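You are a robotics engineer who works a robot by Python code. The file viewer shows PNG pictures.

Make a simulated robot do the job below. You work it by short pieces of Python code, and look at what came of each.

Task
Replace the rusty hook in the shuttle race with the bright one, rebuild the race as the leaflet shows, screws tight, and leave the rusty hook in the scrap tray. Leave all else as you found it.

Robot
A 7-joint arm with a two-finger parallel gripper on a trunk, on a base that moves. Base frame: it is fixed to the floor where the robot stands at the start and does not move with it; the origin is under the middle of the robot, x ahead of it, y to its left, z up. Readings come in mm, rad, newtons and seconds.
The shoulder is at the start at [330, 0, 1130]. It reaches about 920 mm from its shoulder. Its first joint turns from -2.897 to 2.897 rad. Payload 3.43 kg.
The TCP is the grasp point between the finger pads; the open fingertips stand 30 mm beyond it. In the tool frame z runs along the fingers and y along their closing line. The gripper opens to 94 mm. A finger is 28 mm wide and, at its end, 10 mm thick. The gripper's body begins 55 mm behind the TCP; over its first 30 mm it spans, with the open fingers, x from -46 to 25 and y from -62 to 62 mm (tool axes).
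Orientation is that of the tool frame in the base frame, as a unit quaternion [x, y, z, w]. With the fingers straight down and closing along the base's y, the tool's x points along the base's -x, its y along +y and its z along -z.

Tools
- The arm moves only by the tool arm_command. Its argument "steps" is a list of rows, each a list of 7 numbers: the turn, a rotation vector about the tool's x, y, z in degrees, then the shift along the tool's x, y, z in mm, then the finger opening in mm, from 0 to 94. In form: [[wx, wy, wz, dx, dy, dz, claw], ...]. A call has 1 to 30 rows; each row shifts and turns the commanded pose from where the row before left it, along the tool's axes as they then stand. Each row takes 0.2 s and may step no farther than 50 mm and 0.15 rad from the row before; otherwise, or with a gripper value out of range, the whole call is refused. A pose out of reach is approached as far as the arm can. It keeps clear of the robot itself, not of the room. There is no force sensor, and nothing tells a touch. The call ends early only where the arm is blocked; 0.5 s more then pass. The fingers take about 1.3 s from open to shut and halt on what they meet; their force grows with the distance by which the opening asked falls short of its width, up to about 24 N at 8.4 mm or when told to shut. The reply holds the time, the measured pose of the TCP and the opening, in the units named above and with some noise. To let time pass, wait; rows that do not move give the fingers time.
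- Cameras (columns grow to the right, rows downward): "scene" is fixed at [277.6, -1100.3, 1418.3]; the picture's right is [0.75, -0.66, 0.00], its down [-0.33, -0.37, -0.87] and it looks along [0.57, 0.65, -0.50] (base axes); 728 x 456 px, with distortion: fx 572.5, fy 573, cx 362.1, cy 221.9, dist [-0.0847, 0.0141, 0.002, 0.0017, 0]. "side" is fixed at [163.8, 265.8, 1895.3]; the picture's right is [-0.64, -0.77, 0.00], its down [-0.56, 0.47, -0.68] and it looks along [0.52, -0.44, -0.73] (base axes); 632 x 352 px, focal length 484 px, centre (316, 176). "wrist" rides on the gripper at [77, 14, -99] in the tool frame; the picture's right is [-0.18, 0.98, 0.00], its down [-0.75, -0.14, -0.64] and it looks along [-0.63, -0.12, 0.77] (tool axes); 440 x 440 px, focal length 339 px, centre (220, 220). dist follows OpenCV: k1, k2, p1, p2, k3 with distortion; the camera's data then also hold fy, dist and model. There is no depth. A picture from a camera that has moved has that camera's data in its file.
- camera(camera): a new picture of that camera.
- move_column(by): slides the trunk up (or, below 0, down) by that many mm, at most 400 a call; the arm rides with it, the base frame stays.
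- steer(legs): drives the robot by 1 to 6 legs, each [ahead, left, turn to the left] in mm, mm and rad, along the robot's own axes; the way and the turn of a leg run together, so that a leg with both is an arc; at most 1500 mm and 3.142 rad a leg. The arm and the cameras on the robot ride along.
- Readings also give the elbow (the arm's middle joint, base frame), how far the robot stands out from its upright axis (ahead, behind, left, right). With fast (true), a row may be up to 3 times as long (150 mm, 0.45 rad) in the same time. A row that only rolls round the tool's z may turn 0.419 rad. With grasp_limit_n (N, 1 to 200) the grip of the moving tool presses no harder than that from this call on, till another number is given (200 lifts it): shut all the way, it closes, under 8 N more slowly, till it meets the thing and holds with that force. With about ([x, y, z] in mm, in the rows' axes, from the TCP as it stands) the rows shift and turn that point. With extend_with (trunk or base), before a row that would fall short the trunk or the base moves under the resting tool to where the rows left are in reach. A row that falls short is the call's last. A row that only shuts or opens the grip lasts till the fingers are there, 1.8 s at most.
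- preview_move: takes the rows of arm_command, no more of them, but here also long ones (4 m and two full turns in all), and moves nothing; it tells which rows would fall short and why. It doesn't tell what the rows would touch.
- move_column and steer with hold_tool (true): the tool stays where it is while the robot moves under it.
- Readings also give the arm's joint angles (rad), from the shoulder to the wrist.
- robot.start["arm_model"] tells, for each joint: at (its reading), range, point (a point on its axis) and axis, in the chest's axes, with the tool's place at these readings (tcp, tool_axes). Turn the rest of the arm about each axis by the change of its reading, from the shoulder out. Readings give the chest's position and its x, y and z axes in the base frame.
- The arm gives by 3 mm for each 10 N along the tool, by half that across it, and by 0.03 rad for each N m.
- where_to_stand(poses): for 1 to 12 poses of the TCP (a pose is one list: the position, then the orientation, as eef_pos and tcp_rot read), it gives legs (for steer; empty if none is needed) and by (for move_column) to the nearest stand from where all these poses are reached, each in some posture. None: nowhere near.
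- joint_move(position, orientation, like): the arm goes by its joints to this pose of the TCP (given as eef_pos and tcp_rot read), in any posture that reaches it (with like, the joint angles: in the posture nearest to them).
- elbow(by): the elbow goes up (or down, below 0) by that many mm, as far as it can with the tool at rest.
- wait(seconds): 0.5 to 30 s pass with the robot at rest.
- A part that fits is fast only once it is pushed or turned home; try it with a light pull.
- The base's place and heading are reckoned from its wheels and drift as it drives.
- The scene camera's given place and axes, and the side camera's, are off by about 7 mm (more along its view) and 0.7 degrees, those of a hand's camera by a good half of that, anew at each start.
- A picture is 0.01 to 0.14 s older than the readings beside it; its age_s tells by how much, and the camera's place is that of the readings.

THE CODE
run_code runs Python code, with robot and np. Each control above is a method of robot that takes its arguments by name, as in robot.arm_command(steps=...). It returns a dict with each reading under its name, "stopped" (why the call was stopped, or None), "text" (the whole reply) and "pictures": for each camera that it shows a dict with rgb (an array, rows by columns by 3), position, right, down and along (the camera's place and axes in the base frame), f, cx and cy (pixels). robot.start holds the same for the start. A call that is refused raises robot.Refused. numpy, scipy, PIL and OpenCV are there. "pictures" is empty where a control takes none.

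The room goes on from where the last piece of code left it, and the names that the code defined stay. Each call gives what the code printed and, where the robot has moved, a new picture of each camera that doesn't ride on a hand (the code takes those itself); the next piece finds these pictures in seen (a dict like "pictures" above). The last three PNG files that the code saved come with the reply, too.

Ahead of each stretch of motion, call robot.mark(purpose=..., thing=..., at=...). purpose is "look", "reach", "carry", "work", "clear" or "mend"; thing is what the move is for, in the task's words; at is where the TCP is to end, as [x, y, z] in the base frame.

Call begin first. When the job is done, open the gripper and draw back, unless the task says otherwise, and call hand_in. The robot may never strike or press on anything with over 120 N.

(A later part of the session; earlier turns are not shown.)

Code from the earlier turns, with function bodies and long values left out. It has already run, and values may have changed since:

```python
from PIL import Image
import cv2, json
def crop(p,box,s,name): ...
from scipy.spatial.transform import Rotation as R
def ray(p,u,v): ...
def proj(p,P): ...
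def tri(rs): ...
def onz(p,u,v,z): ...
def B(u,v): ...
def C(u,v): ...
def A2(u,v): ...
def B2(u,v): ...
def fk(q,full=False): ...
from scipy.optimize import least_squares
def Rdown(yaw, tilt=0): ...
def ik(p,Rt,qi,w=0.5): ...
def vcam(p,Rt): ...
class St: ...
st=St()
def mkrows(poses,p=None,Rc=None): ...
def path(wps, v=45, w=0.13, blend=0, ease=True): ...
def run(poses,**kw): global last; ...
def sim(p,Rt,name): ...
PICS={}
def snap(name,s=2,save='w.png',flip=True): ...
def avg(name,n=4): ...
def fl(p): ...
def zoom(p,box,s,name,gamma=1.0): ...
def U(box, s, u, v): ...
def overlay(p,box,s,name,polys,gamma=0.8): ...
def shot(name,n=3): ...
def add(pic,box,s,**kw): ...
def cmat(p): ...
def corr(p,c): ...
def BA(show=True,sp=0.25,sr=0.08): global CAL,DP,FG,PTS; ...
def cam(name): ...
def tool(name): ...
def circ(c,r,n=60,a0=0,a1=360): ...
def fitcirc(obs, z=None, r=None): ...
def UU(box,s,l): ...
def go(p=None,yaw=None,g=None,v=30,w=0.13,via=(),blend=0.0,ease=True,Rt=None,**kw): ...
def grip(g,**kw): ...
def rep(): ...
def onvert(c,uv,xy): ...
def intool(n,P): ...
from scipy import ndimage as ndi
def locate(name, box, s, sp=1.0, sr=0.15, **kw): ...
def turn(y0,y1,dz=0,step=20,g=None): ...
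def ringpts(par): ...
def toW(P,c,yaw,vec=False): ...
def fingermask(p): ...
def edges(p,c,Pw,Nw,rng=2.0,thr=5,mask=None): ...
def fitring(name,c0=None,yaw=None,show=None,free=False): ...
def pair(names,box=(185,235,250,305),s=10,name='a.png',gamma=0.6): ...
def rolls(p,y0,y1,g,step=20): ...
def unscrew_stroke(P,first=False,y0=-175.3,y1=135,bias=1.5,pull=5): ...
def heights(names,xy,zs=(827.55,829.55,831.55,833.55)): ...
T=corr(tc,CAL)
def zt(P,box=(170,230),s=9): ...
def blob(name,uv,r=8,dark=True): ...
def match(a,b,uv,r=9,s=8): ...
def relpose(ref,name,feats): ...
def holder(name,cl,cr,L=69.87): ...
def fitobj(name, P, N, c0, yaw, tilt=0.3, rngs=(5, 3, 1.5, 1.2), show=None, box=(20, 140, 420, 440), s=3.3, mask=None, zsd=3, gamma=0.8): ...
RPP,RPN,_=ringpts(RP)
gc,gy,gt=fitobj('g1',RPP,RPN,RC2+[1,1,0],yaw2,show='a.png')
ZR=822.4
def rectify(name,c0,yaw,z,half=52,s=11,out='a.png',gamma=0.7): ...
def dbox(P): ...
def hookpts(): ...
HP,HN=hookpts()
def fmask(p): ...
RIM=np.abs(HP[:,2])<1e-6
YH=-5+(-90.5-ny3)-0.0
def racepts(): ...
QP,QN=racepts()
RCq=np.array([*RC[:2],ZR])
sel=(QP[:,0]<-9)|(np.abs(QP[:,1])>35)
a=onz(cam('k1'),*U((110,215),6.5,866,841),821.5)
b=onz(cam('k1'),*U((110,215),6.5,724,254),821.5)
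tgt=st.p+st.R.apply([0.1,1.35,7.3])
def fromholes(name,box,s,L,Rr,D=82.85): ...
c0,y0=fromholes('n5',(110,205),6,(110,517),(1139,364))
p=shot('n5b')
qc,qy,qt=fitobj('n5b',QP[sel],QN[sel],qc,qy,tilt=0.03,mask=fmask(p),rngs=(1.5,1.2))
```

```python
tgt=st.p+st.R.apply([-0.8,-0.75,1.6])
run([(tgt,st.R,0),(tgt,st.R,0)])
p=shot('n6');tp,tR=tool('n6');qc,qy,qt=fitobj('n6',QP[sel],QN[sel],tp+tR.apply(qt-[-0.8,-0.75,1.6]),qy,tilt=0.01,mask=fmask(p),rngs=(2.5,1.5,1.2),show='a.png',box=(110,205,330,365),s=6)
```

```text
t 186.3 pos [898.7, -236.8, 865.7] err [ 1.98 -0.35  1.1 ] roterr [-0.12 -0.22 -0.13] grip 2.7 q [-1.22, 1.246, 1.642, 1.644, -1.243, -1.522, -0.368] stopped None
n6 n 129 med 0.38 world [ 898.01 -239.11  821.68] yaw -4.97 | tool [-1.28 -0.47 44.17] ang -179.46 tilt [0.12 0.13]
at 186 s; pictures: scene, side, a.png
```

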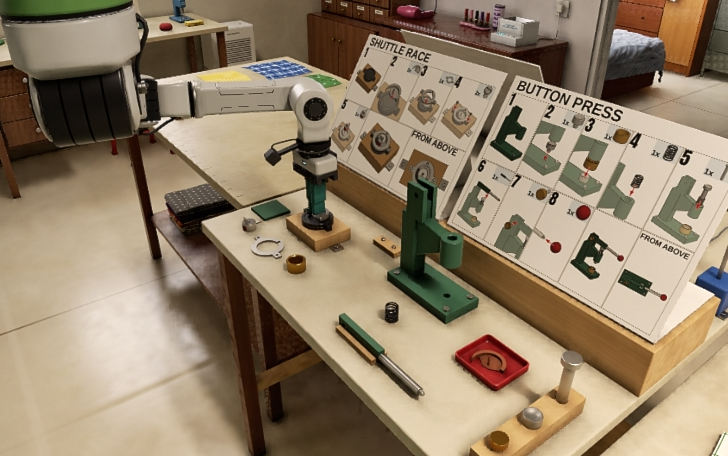

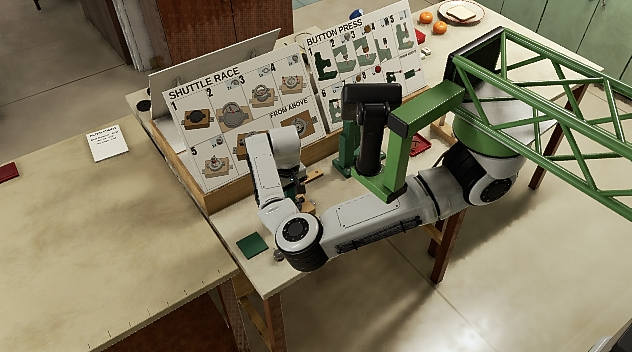

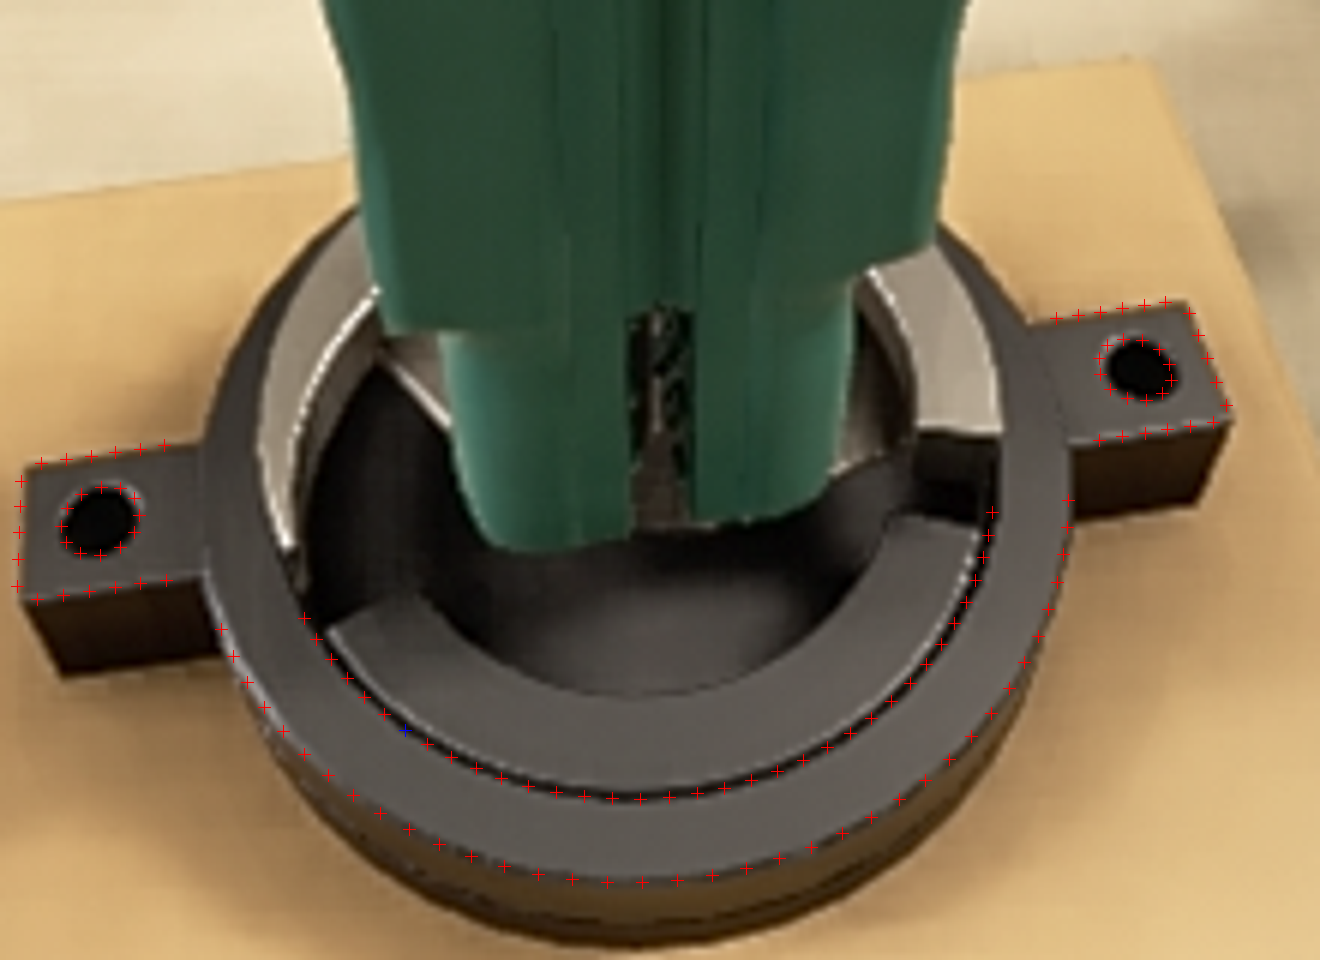

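```python
_ls=least_squares
import functools
least_squares=functools.partial(_ls,x_scale='jac',ftol=1e-12,xtol=1e-12,max_nfev=300)
for n in ['n4','n5','n6']:
    c0,y0={'n4':fromholes('n4',(90,195),5,(183,525),(1019,407)),'n5':fromholes('n5',(110,205),6,(110,517),(1139,364)),'n6':fromholes('n6',(110,205),6,(101,520),(1140,365))}[n]
    qc,qy,qt=fitobj(n,QP[sel],QN[sel],c0,y0,tilt=0.05,mask=fmask(PICS[n]),rngs=(1.5,1.2,1.2),show='a.png',box=(110,205,330,365),s=6)
```

```text
holes [-0.92  1.18 51.78]
holes [-1.84 -1.1  44.59]
holes [-1.01 -0.66 43.36]
n4 n 130 med 0.19 world [ 899.14 -236.47  822.1 ] yaw -5.03 | tool [-0.8   1.25 52.07] ang -178.96 tilt [0.21 0.18]
holes [-0.92  1.18 51.78]
holes [-1.84 -1.1  44.59]
holes [-1.01 -0.66 43.36]
n5 n 128 med 0.17 world [ 898.56 -237.88  821.55] yaw -4.98 | tool [-1.92 -1.08 45.29] ang -179.46 tilt [0.12 0.16]
holes [-0.92  1.18 51.78]
holes [-1.84 -1.1  44.59]
holes [-1.01 -0.66 43.36]
n6 n 130 med 0.19 world [ 897.68 -239.21  822.11] yaw -5.01 | tool [-0.95 -0.59 43.74] ang -179.42 tilt [0.13 0.12]
at 186 s; pictures: a.png
```

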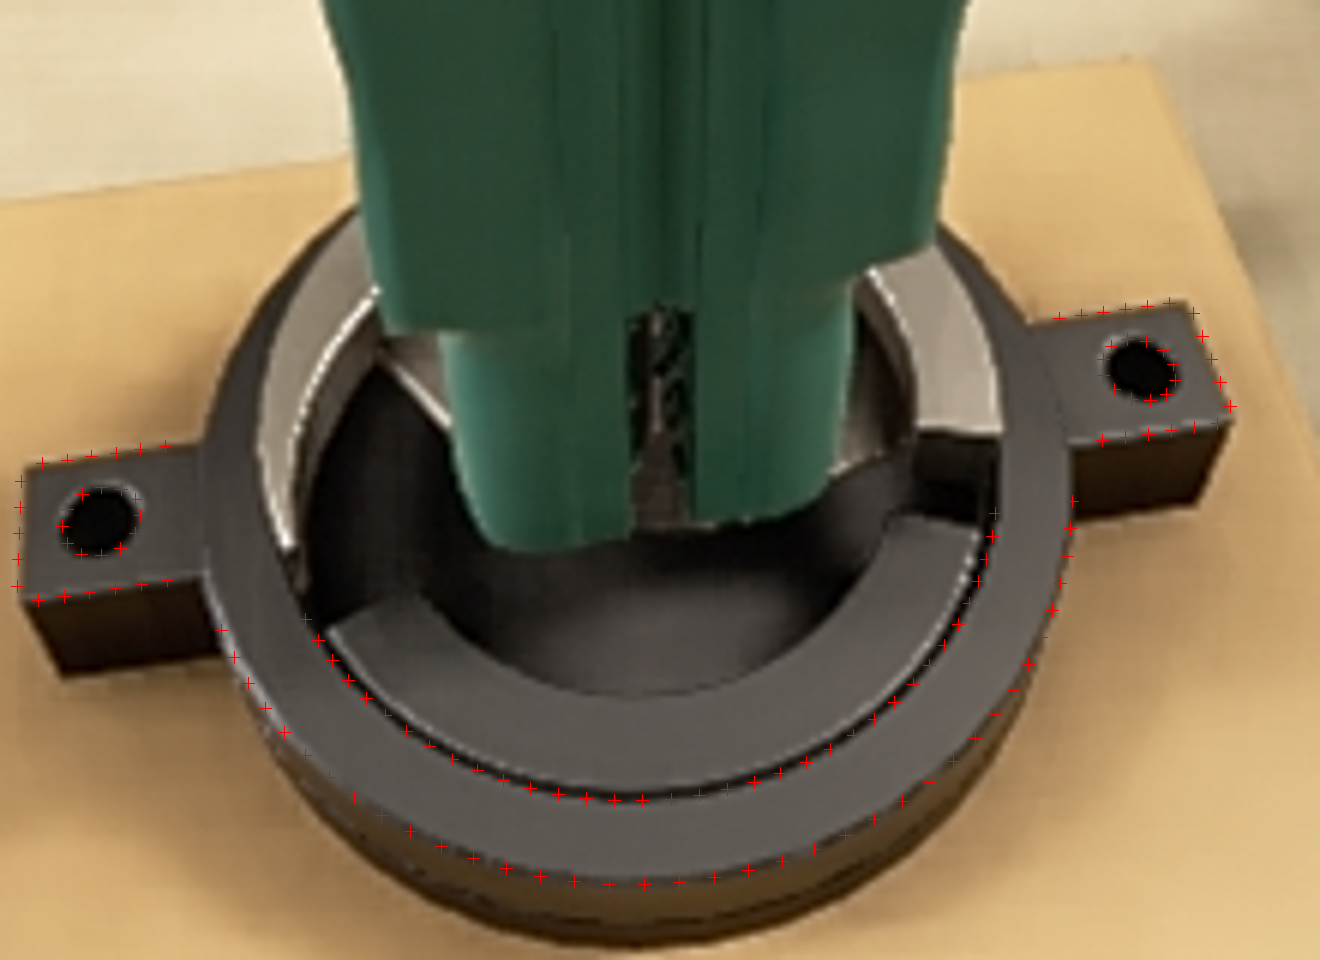

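```python
tgt=st.p+st.R.apply([0,-0.35,0])
run([(tgt+[0,0,-z],st.R,0) for z in (0.5,2.5,5)])
def track(name,prev_t,move,P,N,yaw,**kw):
    tp,tR=tool(name);return fitobj(name,P,N,tp+tR.apply(np.array(prev_t)-move),yaw,mask=fmask(PICS[name]),**kw)
p=shot('n7');qc,qy,qt=track('n7',qt,[0,-0.35,5],QP[sel],QN[sel],-5,tilt=0.05,rngs=(2.5,1.5,1.2,1.2),show='a.png',box=(100,205,330,365),s=6)
if qt[2]<39.8:
    run([(tgt+[0,0,-z],st.R,0) for z in (7.5,9.4,10.2)])
    p=shot('n8');qc,qy,qt=track('n8',qt,[0,0,4.5],QP[sel],QN[sel],-5,tilt=0.05,rngs=(2.5,1.5,1.2,1.2),show='b.png',box=(100,195,330,355),s=6)
```

```text
t 187.3 pos [897.2, -236.3, 861.2] err [0.5 0.5 1.6] roterr [-0.12 -0.22 -0.24] grip 2.7 q [-1.218, 1.239, 1.648, 1.639, -1.234, -1.517, -0.367] stopped None
n7 n 125 med 0.38 world [ 899.51 -238.58  821.71] yaw -4.98 | tool [-1.41 -0.2  39.62] ang -179.42 tilt [0.36 0.19]
t 188.0 pos [897.8, -236.6, 855.8] err [1.1 0.2 1.4] roterr [-0.24 -0.22 -0.24] grip 2.7 q [-1.218, 1.232, 1.651, 1.632, -1.229, -1.511, -0.361] stopped None
n8 n 128 med 0.33 world [ 898.94 -237.55  823.46] yaw -5.18 | tool [-0.16 -0.02 34.04] ang -179.28 tilt [ 3.2  -0.05]
at 188 s; pictures: scene, side, a.png, b.png
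```

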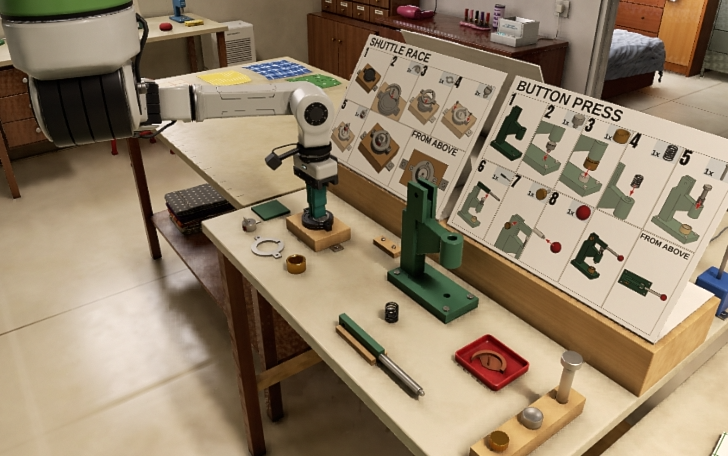

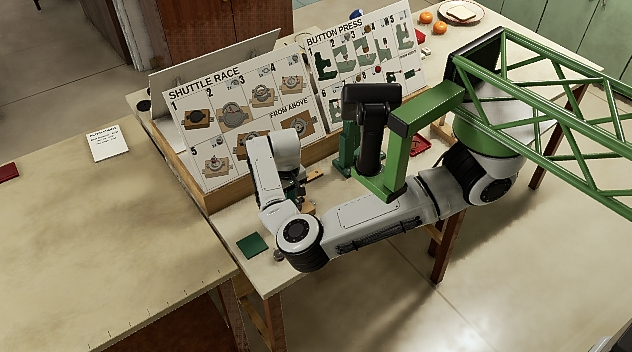

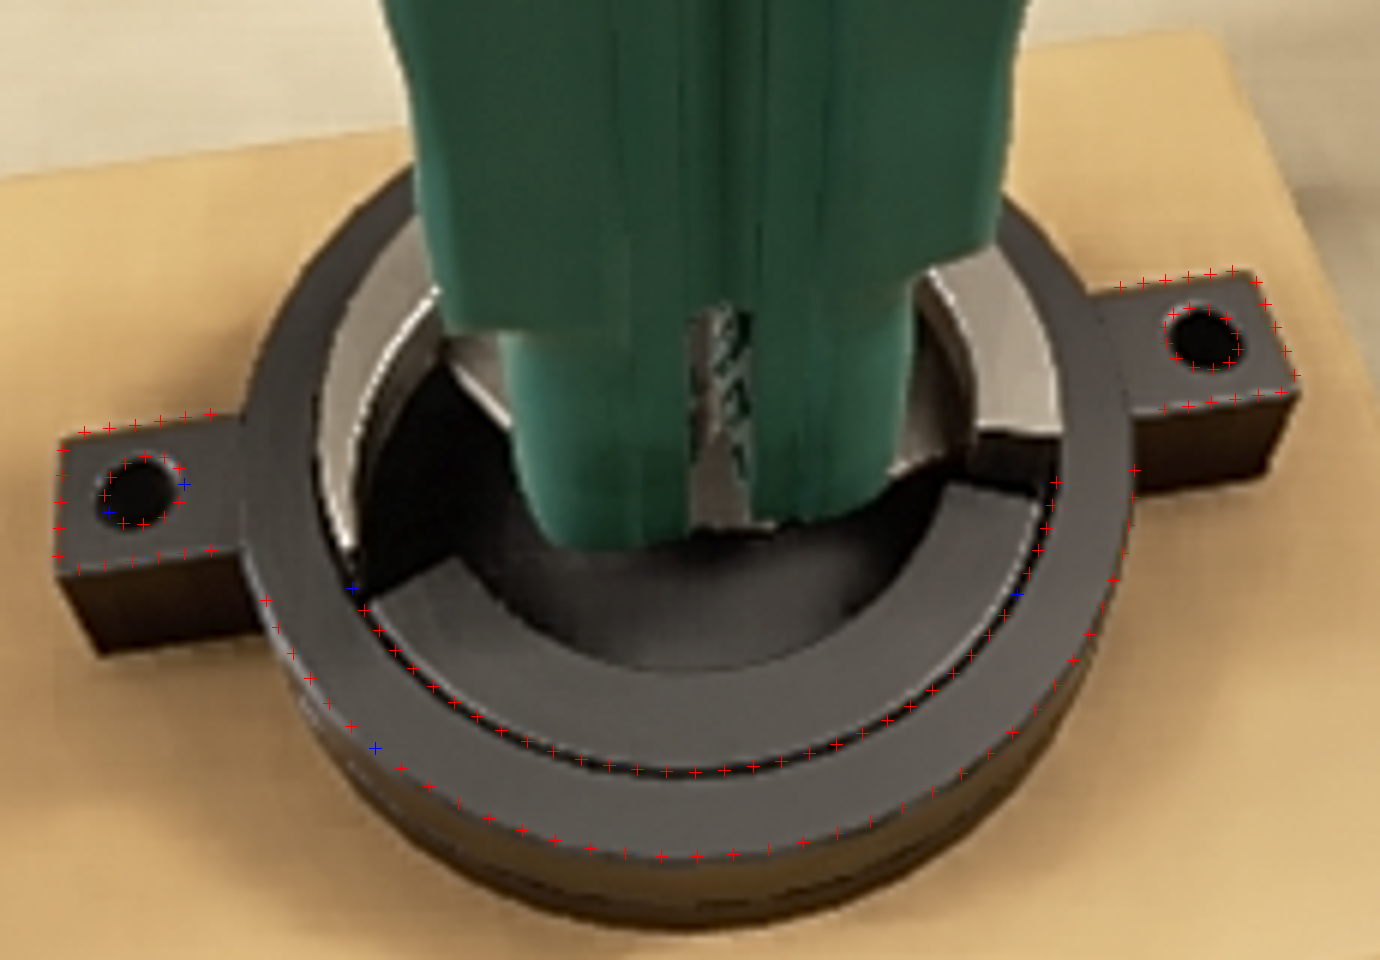

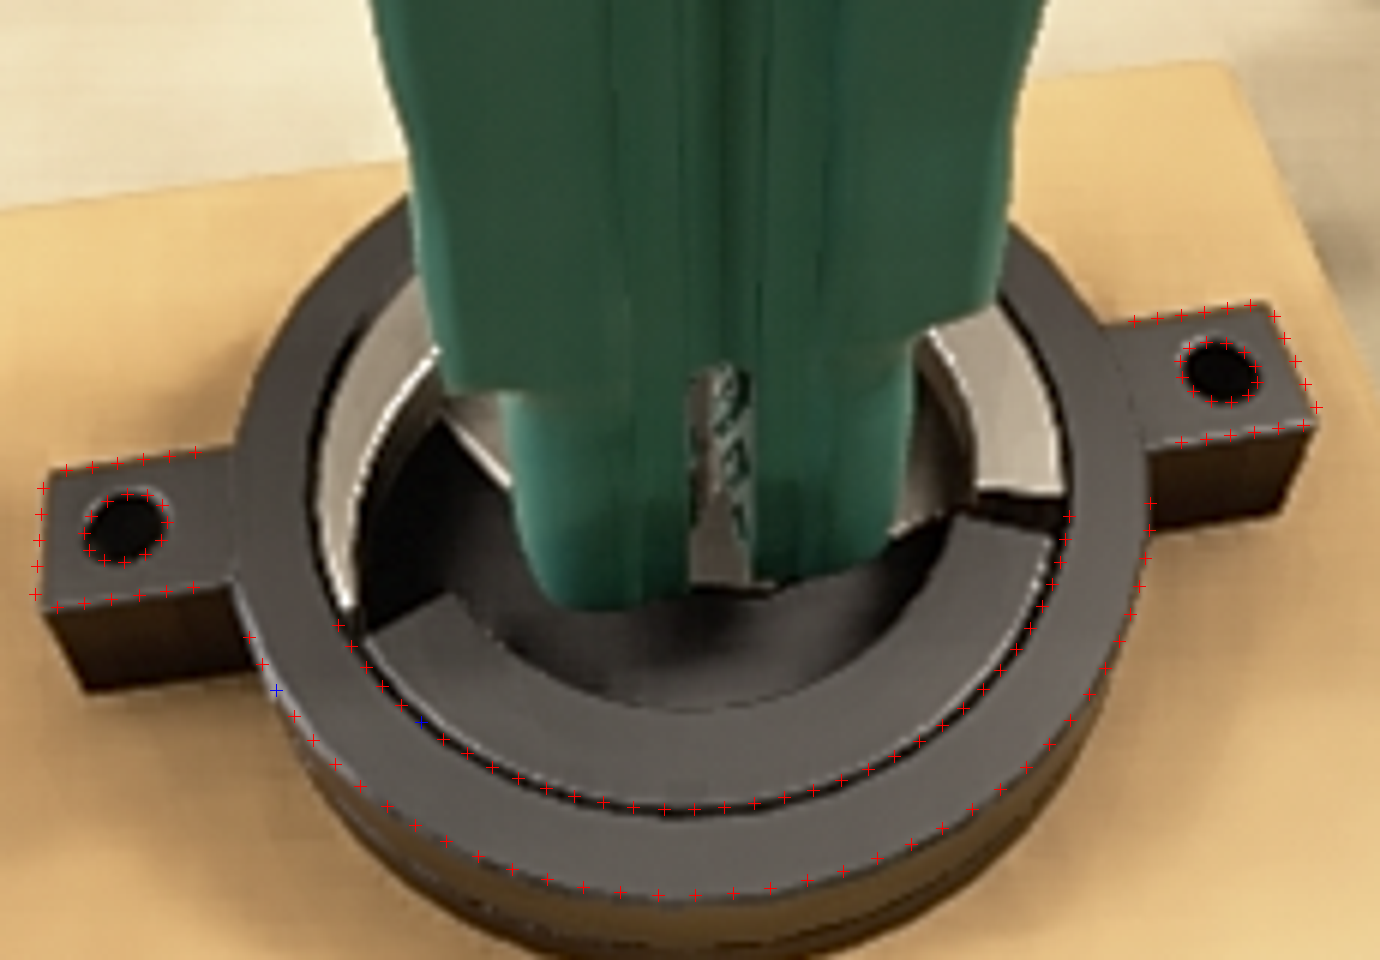

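```python
def fitobj(name,P,N,c0,yaw,tilt=0.3,rngs=(5,3,1.5,1.2),show=None,box=(20,140,420,440),s=3.3,mask=None,zsd=3,gamma=0.8,quiet=False):
    p=PICS[name];c=cam(name);x=np.zeros(6);P=np.c_[P,np.zeros(len(P))] if P.shape[1]==2 else P;N=np.c_[N,np.zeros(len(N))] if N.shape[1]==2 else N
    def Rx(x): return R.from_rotvec(np.radians([x[3],x[4],0]))*R.from_euler('z',yaw+x[5],degrees=True)
    W=lambda x: Rx(x).apply(P)+c0+x[:3];pr=np.array([5,5,zsd,tilt,tilt,10])
    for rng in rngs:
        e,n=edges(p,c,W(x),Rx(x).apply(N),rng,mask=mask);ok=~np.isnan(e[:,0])
        res=lambda x:((proj(c,W(x))-e)*n).sum(1)[ok]
        for it in range(12):
            r0=res(x);J=np.stack([(res(x+1e-3*np.eye(6)[k])-r0)/1e-3 for k in range(6)],1);sc_=max(0.5,rng*0.6*0.6**it)
            w=1/(1+(r0/sc_)**2)/0.4**2;x=x-np.linalg.solve(J.T@(J*w[:,None])+np.diag(1/pr**2),J.T@(w*r0)+x/pr**2)
    tp,tR=tool(name);ct=tR.inv().apply(c0+x[:3]-tp);ex=tR.inv().apply(Rx(x).apply([1,0,0]));ez=tR.inv().apply(Rx(x).apply([0,0,-1]))
    if not quiet: print(name,'n',ok.sum(),'med',np.median(np.abs(res(x))).round(2),'world',c0+x[:3],'yaw',round(yaw+x[5],2),'| tool',ct,'ang',round(np.degrees(np.arctan2(ex[1],ex[0])),2),'tilt',np.degrees(ez[:2]))
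    if show: overlay(c,box,s,show,[(a[None],(255,0,0) if o else (0,0,255)) for a,o in zip(W(x),ok)],gamma)
    return c0+x[:3],yaw+x[5],ct
c0,y0=fromholes('n8',(100,195),6,(127,525),(1220,370));qc,qy,qt=fitobj('n8',QP[sel],QN[sel],c0,y0,tilt=0.05,mask=fmask(p),rngs=(2,1.5,1.2))
P=st.p.copy()
robot.mark(purpose="work",thing="bright hook",at=(P+[0,0,-1]).round().tolist())
run([(P+[0,0,-2.0],st.R,0)])
p=shot('n9');qc,qy,qt=track('n9',qt,[0,0,0],QP[sel],QN[sel],-5,tilt=0.05,rngs=(2.5,1.5,1.2,1.2))
robot.mark(purpose="clear",thing="bright hook",at=(P+[0,0,30]).round().tolist())
run([(P,st.R,0),(P,st.R,16)]+[(P+[0,0,z],st.R,g) for z,g in ((6,24),(16,45),(26,64),(30,70))])
p=shot('n10');zoom(p,(100,225,330,385),6,'a.png',0.7)
```

```text
holes [-0.28 -0.18 33.91]
n8 n 125 med 0.15 world [ 899.   -237.62  823.34] yaw -5.0 | tool [-0.22 -0.09 34.15] ang -179.46 tilt [0.15 0.18]
t 188.4 pos [898.0, -237.2, 854.4] err [ 1.3 -0.4  2. ] roterr [-0.12 -0.11 -0.24] grip 2.7 q [-1.218, 1.229, 1.655, 1.632, -1.223, -1.51, -0.363] stopped None
n9 n 122 med 0.15 world [ 898.76 -236.83  822.9 ] yaw -5.0 | tool [-0.57  0.14 32.53] ang -179.39 tilt [0.21 0.01]
t 190.3 pos [899.2, -237.3, 886.7] err [ 2.5 -0.5  2.3] roterr [ 0.23  0.11 -0.24] grip 70.3 q [-1.215, 1.267, 1.611, 1.665, -1.262, -1.564, -0.382] stopped None
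at 190 s; pictures: scene, side, a.png
```

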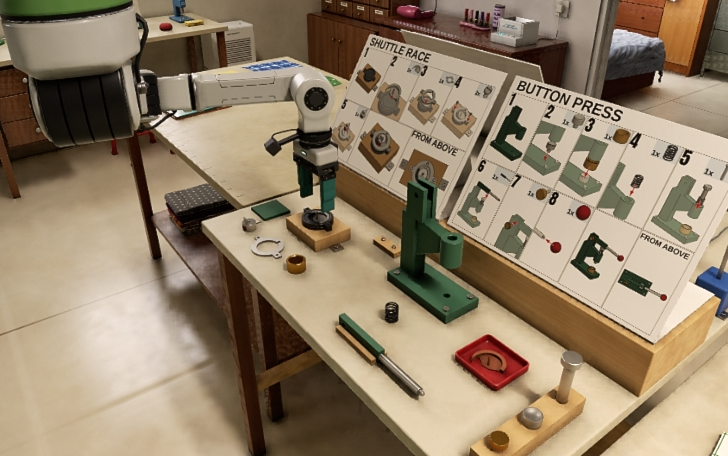

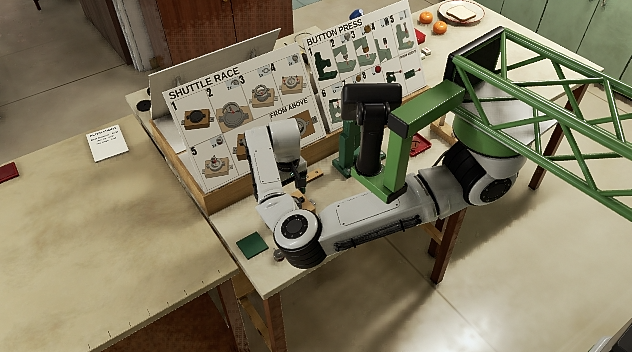

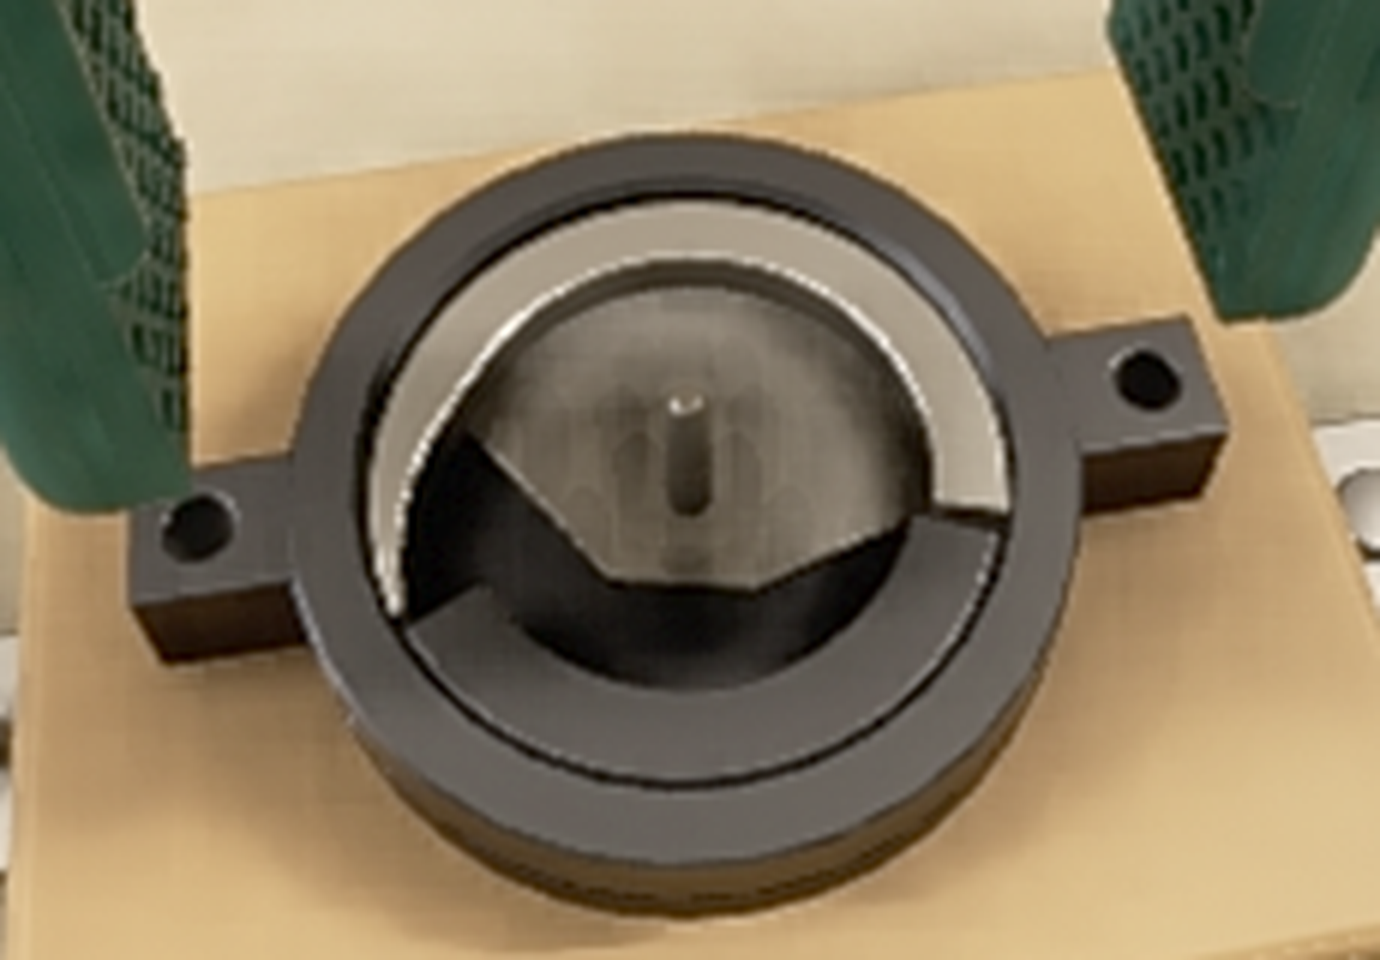

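```python
c0,y0=fromholes('n10',(100,225),6,(199,526),(1148,378));qc,qy,qt=fitobj('n10',QP,QN,c0,y0,tilt=0.05,mask=fmask(p),rngs=(2,1.5,1.2))
for zs,dz in ((3,-0.7),(0.01,-0.7),(0.01,-1.5)):
    hc,hy,ht=fitobj('n10',HP[RIM],HN[RIM],qc+[-1,0,dz],-5,tilt=0.02,zsd=zs,rngs=(2,1.5,1.2),quiet=True);print(hc-qc,hy)
k1q=fitobj('k1',QP,QN,RCq,-5,rngs=(1.5,1.2),tilt=0.05)[0]
for zs,dz in ((3,-0.7),(0.01,-0.7),(0.01,-1.5)):
    hc,hy,ht=fitobj('k1',HP[RIM],HN[RIM],k1q+[0,0,dz],-5,tilt=0.02,zsd=zs,rngs=(2,1.5,1.2),quiet=True);print('old',hc-k1q,hy)
a=rectify('n10',qc,-5,qc[2]-0.7,half=36,s=10,out=None);b=rectify('k1',k1q,-5,k1q[2]-0.7,half=36,s=10,out=None)
for im in (a,b):
    cv2.circle(im,(360,360),277,(255,0,0),1,cv2.LINE_AA);cv2.circle(im,(360,360),217,(255,0,0),1,cv2.LINE_AA)
Image.fromarray(np.hstack([a,b])).save('a.png')
pair(['n8','n9'],box=(140,230,300,330),s=4.5,name='b.png')
```

```text
holes [-0.47  0.5  64.01]
n10 n 207 med 0.25 world [ 898.2  -235.82  822.08] yaw -4.91 | tool [-0.69  0.55 64.89] ang -179.39 tilt [-0.07 -0.28]
[-0.59 -0.14 -2.45] -4.205798745579088
[-1.74  0.08 -0.7 ] -3.5221186215708533
[-1.22 -0.03 -1.5 ] -3.8556623827274614
k1 n 226 med 0.11 world [ 898.05 -236.38  822.19] yaw -5.05 | tool [ 0.02 -0.29 60.7 ] ang 89.54 tilt [-0.4  -0.06]
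old [ 0.1  -1.28 -2.98] -4.584414468416825
old [-0.02 -0.21 -0.7 ] -3.779378272936829
old [ 0.01 -0.52 -1.5 ] -3.9331968604233483
at 190 s; pictures: a.png, b.png
```

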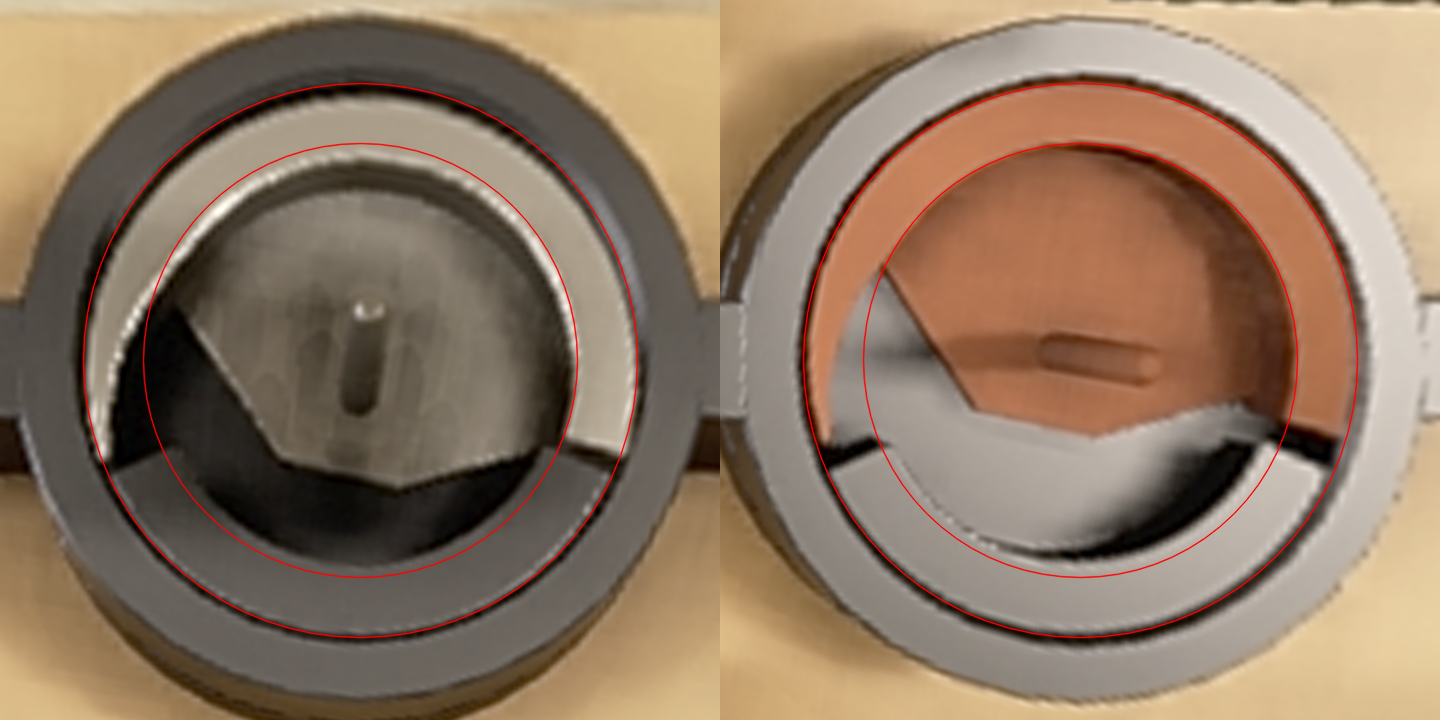

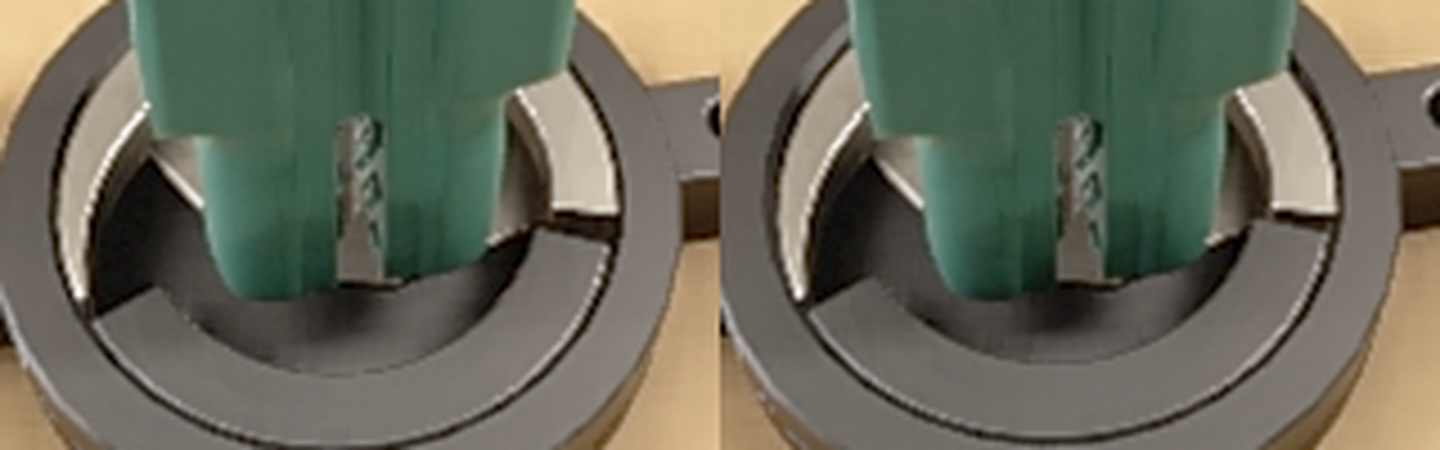

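```python
def setpose(name,c_fit,yaw_fit,c_true=None,yaw_true=-5.0):
    # shift this picture's camera so that the fitted race falls on its known place
    c_true=RCq if c_true is None else c_true;c=cam(name);Rz=R.from_euler('z',yaw_true-yaw_fit,degrees=True)
    pos=c_true+Rz.apply(c['position']-c_fit);M=Rz.as_matrix()@cmat(c);M0=R.from_matrix(cmat(PICS[name])).as_matrix()
    DP[name]=np.r_[M0.T@(pos-PICS[name]['position']),R.from_matrix(M0.T@M).as_rotvec(degrees=True)]-CAL
setpose('n10',qc,qy);setpose('k1',k1q,-5.05)
locate('sR9',(60,170),4,hL=(912,145))
cc=fitobj('sR9',RPP,RPN,gc+[0,0,0.5],gy,tilt=0.05,rngs=(4,2,1.2),mask=fmask(PICS['sR9']))
sel9=(QP[:,0]>15)&(QP[:,1]<14)&(QP[:,1]>-20)|(QP[:,1]>36)
c9=fitobj('sR9',QP[sel9],QN[sel9],RCq,-5,tilt=0.05,zsd=0.5,rngs=(3,2,1.2),mask=fmask(PICS['sR9']));setpose('sR9',c9[0],c9[1])
ims=[]
for n in ['k1','sR9','n10']:
    im=rectify(n,RCq,-5,ZR,half=36,s=8,out=None)
    for r_ in (21.7,27.65,28.5): cv2.circle(im,(288*16,288*16),int(r_*8*16),(0,0,255),1,cv2.LINE_AA,4)
    ims.append(im);print(n,cam(n)['position']-RCq)
Image.fromarray(np.hstack(ims)).save('a.png')
for n in ['k1','sR9','n10']:
    im=rectify(n,RCq,-5,ZR,half=35,s=16,out=None,gamma=1).astype(float);o=[]
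    for a in (-30,-15,0,15,30,45):
        r_=np.arange(17,31,0.05);u=(35-r_*np.sin(np.radians(a)))*16-.5;v=(35-r_*np.cos(np.radians(a)))*16-.5
        g=np.gradient(ndi.gaussian_filter1d(ndi.map_coordinates(im[...,0],[v,u],order=1),3));m=(r_>24.5)&(r_<30);m2=(r_>18.5)&(r_<24.5)
        o.append((a,round(r_[m][np.argmin(g[m])],2),round(r_[m2][np.argmax(g[m2])],2)))
    print(n,o)
```

```text
sR9 true [ 894.55 -279.08  890.9 ] true-cmd [ 0.61 -1.17  1.2 ] [-0.19 -0.32 -0.36] res px [0. 0.]
sR9 n 150 med 0.1 world [ 918.51 -244.37  827.77] yaw -36.49 | tool [-11.84 -40.45  63.14] ang -13.87 tilt [-0.36  0.13]
sR9 n 58 med 0.28 world [ 898.06 -236.52  822.11] yaw -5.08 | tool [-30.95 -29.7   68.66] ang -45.29 tilt [-0.35  0.13]
k1 [ 19.72  77.23 158.21]
sR9 [  37.69 -111.44  166.19]
n10 [-79.26  16.92 162.01]
k1 [(-30, np.float64(27.4), np.float64(21.45)), (-15, np.float64(27.6), np.float64(21.5)), (0, np.float64(27.7), np.float64(21.75)), (15, np.float64(27.65), np.float64(21.7)), (30, np.float64(27.65), np.float64(21.75)), (45, np.float64(27.75), np.float64(21.75))]
sR9 [(-30, np.float64(27.75), np.float64(22.0)), (-15, np.float64(27.75), np.float64(21.95)), (0, np.float64(27.8), np.float64(21.95)), (15, np.float64(27.65), np.float64(21.75)), (30, np.float64(27.55), np.float64(21.45)), (45, np.float64(27.75), np.float64(23.0))]
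n10 [(-30, np.float64(26.05), np.float64(19.9)), (-15, np.float64(25.95), np.float64(19.6)), (0, np.float64(25.65), np.float64(19.75)), (15, np.float64(25.65), np.float64(19.55)), (30, np.float64(25.95), np.float64(19.6)), (45, np.float64(26.05), np.float64(19.7))]
at 190 s; pictures: a.png
```

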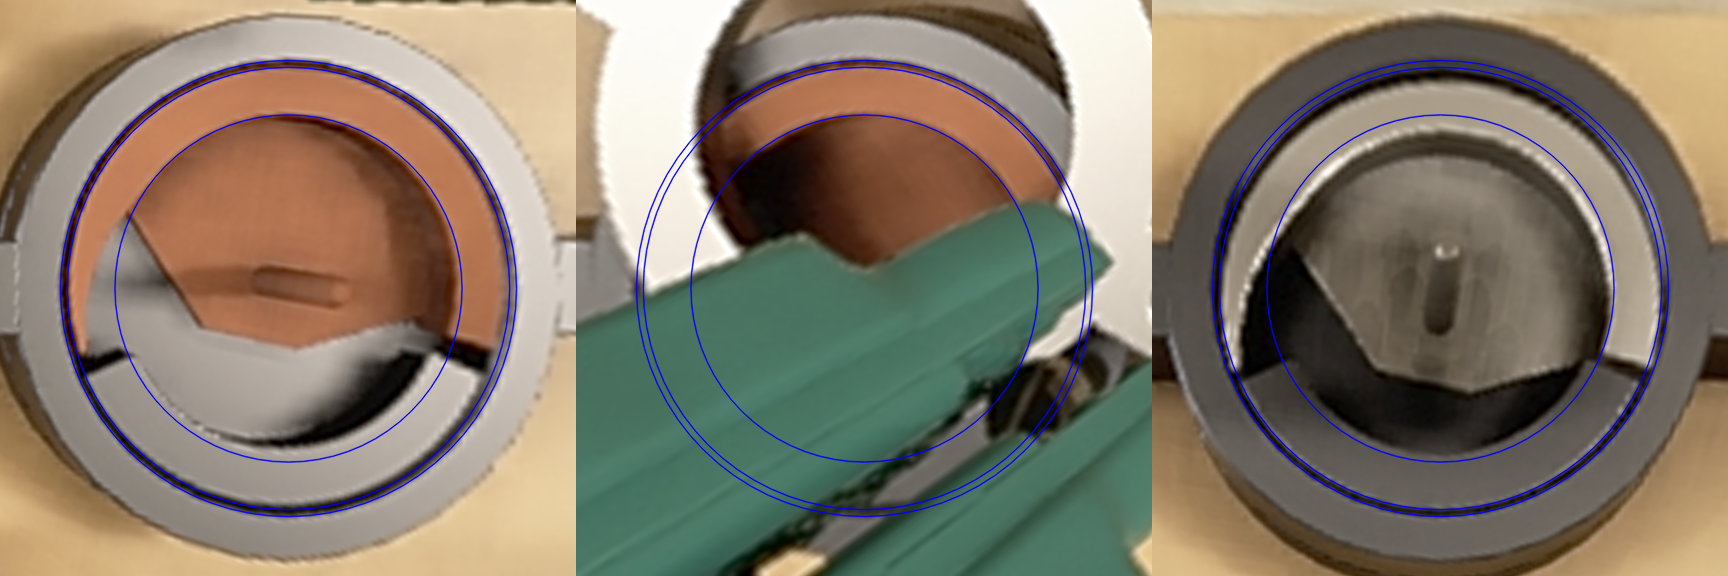

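```python
robot.mark(purpose="mend",thing="bright hook",at=[897,-237,857])
ps=path([((897.2,-236.9,872),Rdown(-80),34),((897.2,-236.9,866),Rdown(-95),30)],v=30,w=0.145)
run(ps)
p=shot('m1');tp,tR=tool('m1')
zoom(p,(110,195,320,420),5,'b.png',0.7)
qc,qy,qt=fitobj('m1',QP,QN,np.array([tp[0],tp[1],tp[2]-45]),-5,tilt=0.05,mask=fmask(p),rngs=(6,4,2,1.5,1.2),show='a.png',box=(110,195,320,420),s=5)
```

```text
t 193.2 pos [896.7, -236.6, 866.0] err [-0.5  0.3  0. ] roterr [ 0.08  0.08 -0.27] grip 30.3 q [-1.197, 1.346, 1.747, 1.635, -1.33, -1.415, 1.182] stopped None
m1 n 164 med 0.19 world [ 897.23 -237.28  823.28] yaw -4.91 | tool [-0.58  0.35 44.43] ang 89.63 tilt [-0.12  0.07]
at 193 s; pictures: scene, side, b.png, a.png
```

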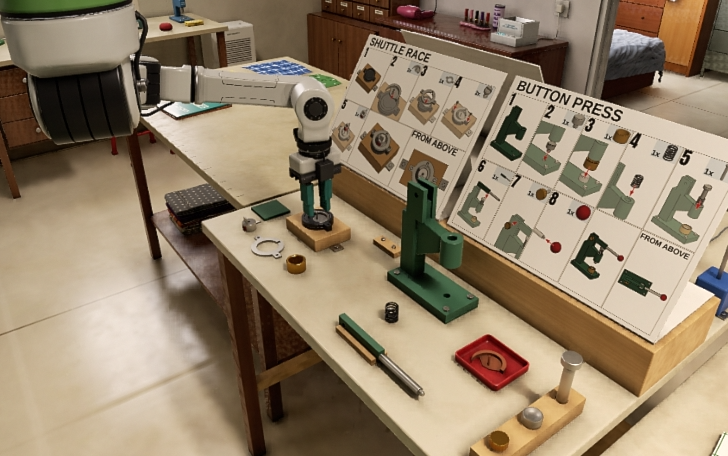

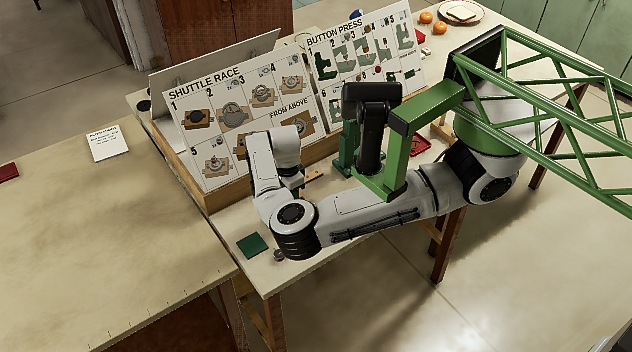

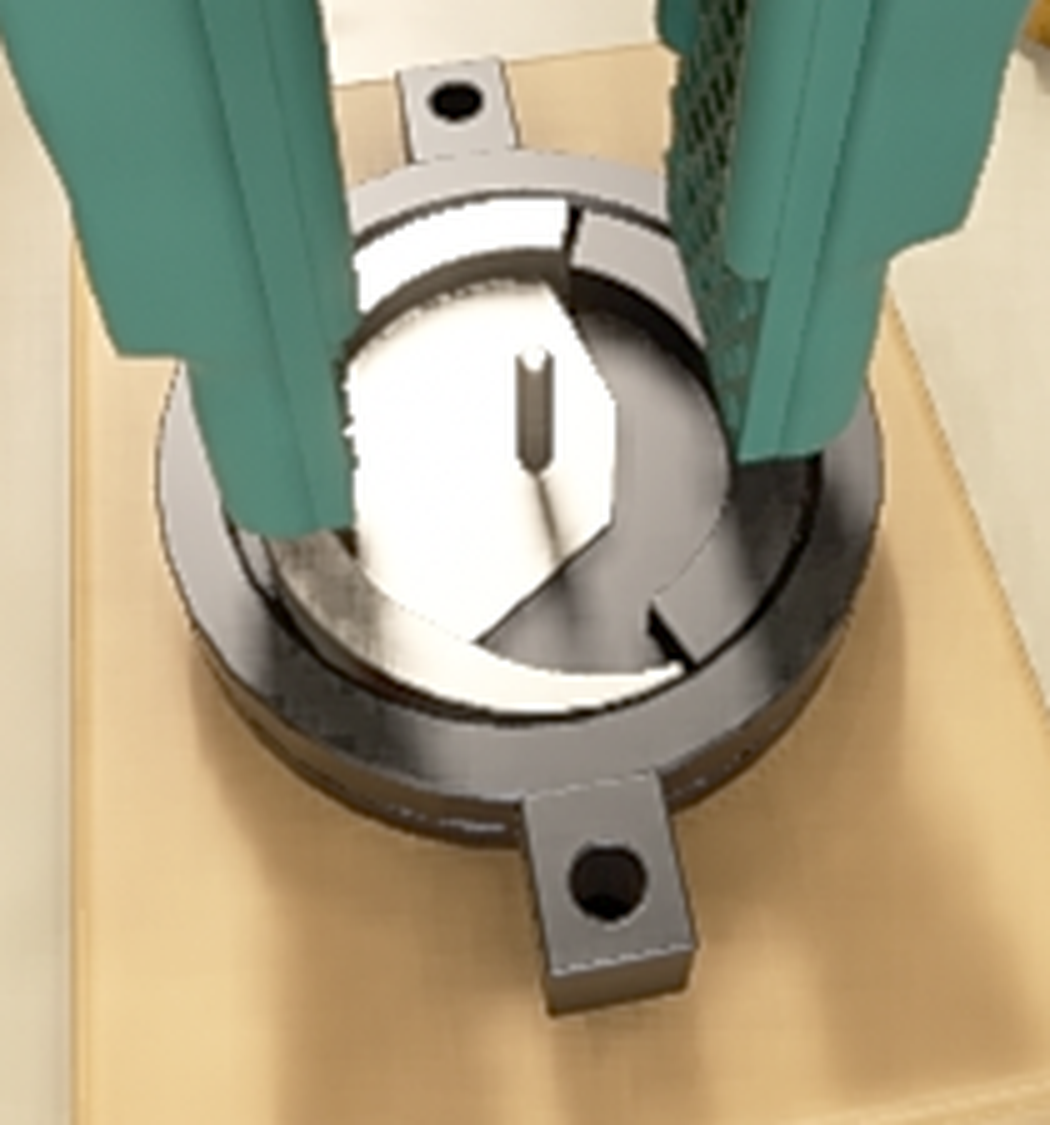

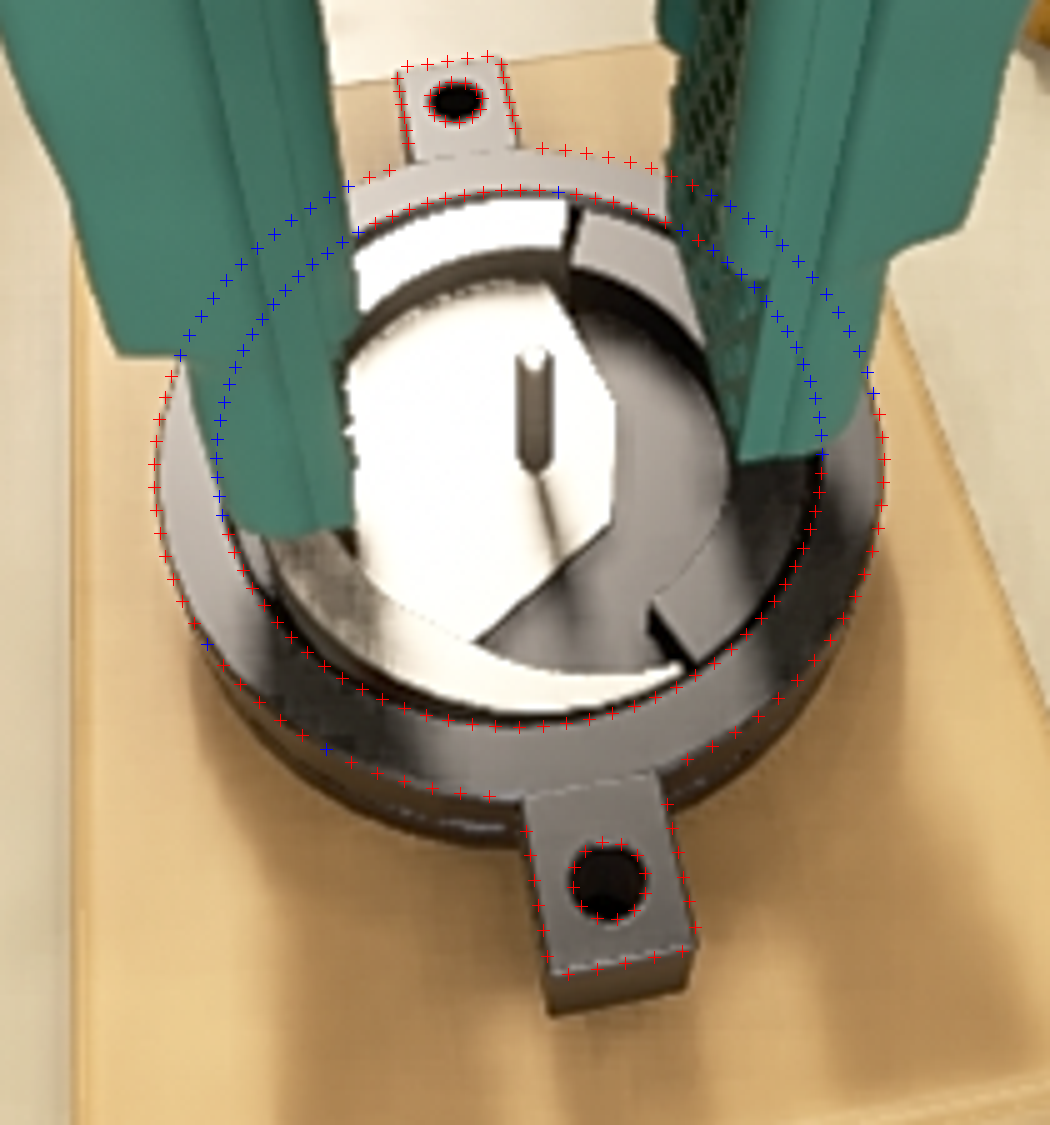

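```python
print('stud in tool',onz(T,*U((110,195),5,536,457),qt[2]+6.0),onz(T,*U((110,195),5,534,358),qt[2]-12.6))
tgt=st.p+st.R.apply([qt[0],qt[1]+0.1,qt[2]-34.6])
run([(tgt+[0,0,z],st.R,g) for z,g in ((6,18),(2,13),(0,13))])
p=shot('m2');q2=track('m2',qt,[qt[0],qt[1]+0.1,qt[2]-34.6],QP,QN,-5,tilt=0.05,rngs=(3,2,1.5,1.2))[2]
tgt=st.p+st.R.apply([0,q2[1]*0.9,0]) if abs(q2[1])>0.3 else st.p.copy()
run([(tgt,st.R,13),(tgt,st.R,0)])
p=shot('m3');q3=track('m3',q2,[0,q2[1],0],QP,QN,-5,tilt=0.05,rngs=(3,2,1.5,1.2))[2]
im=np.hstack([fl(PICS[k])[190:400,120:310] for k in ['k3','m3']]);crop((255*(im/255.)**0.7).astype('u1'),(0,0,380,210),4,'b.png')
```

```text
stud in tool [-0.58 -1.16 50.43] [-0.19 -0.99 31.83]
t 194.1 pos [896.9, -236.3, 856.7] err [-0.7   1.22  0.53] roterr [ 0.08  0.08 -0.59] grip 13.2 q [-1.194, 1.332, 1.758, 1.623, -1.318, -1.405, 1.196] stopped None
m2 n 147 med 0.16 world [ 897.47 -236.41  822.35] yaw -5.38 | tool [-0.14 -0.14 34.9 ] ang 89.64 tilt [-0.05  0.16]
t 195.0 pos [897.0, -236.1, 856.3] err [-0.6   1.42  0.13] roterr [ 0.08  0.08 -0.59] grip 2.7 q [-1.194, 1.33, 1.758, 1.621, -1.318, -1.403, 1.196] stopped None
m3 n 143 med 0.17 world [ 897.54 -236.54  822.25] yaw -5.28 | tool [-0.36 -0.28 34.61] ang 89.55 tilt [-0.02  0.15]
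at 195 s; pictures: scene, side, b.png
```

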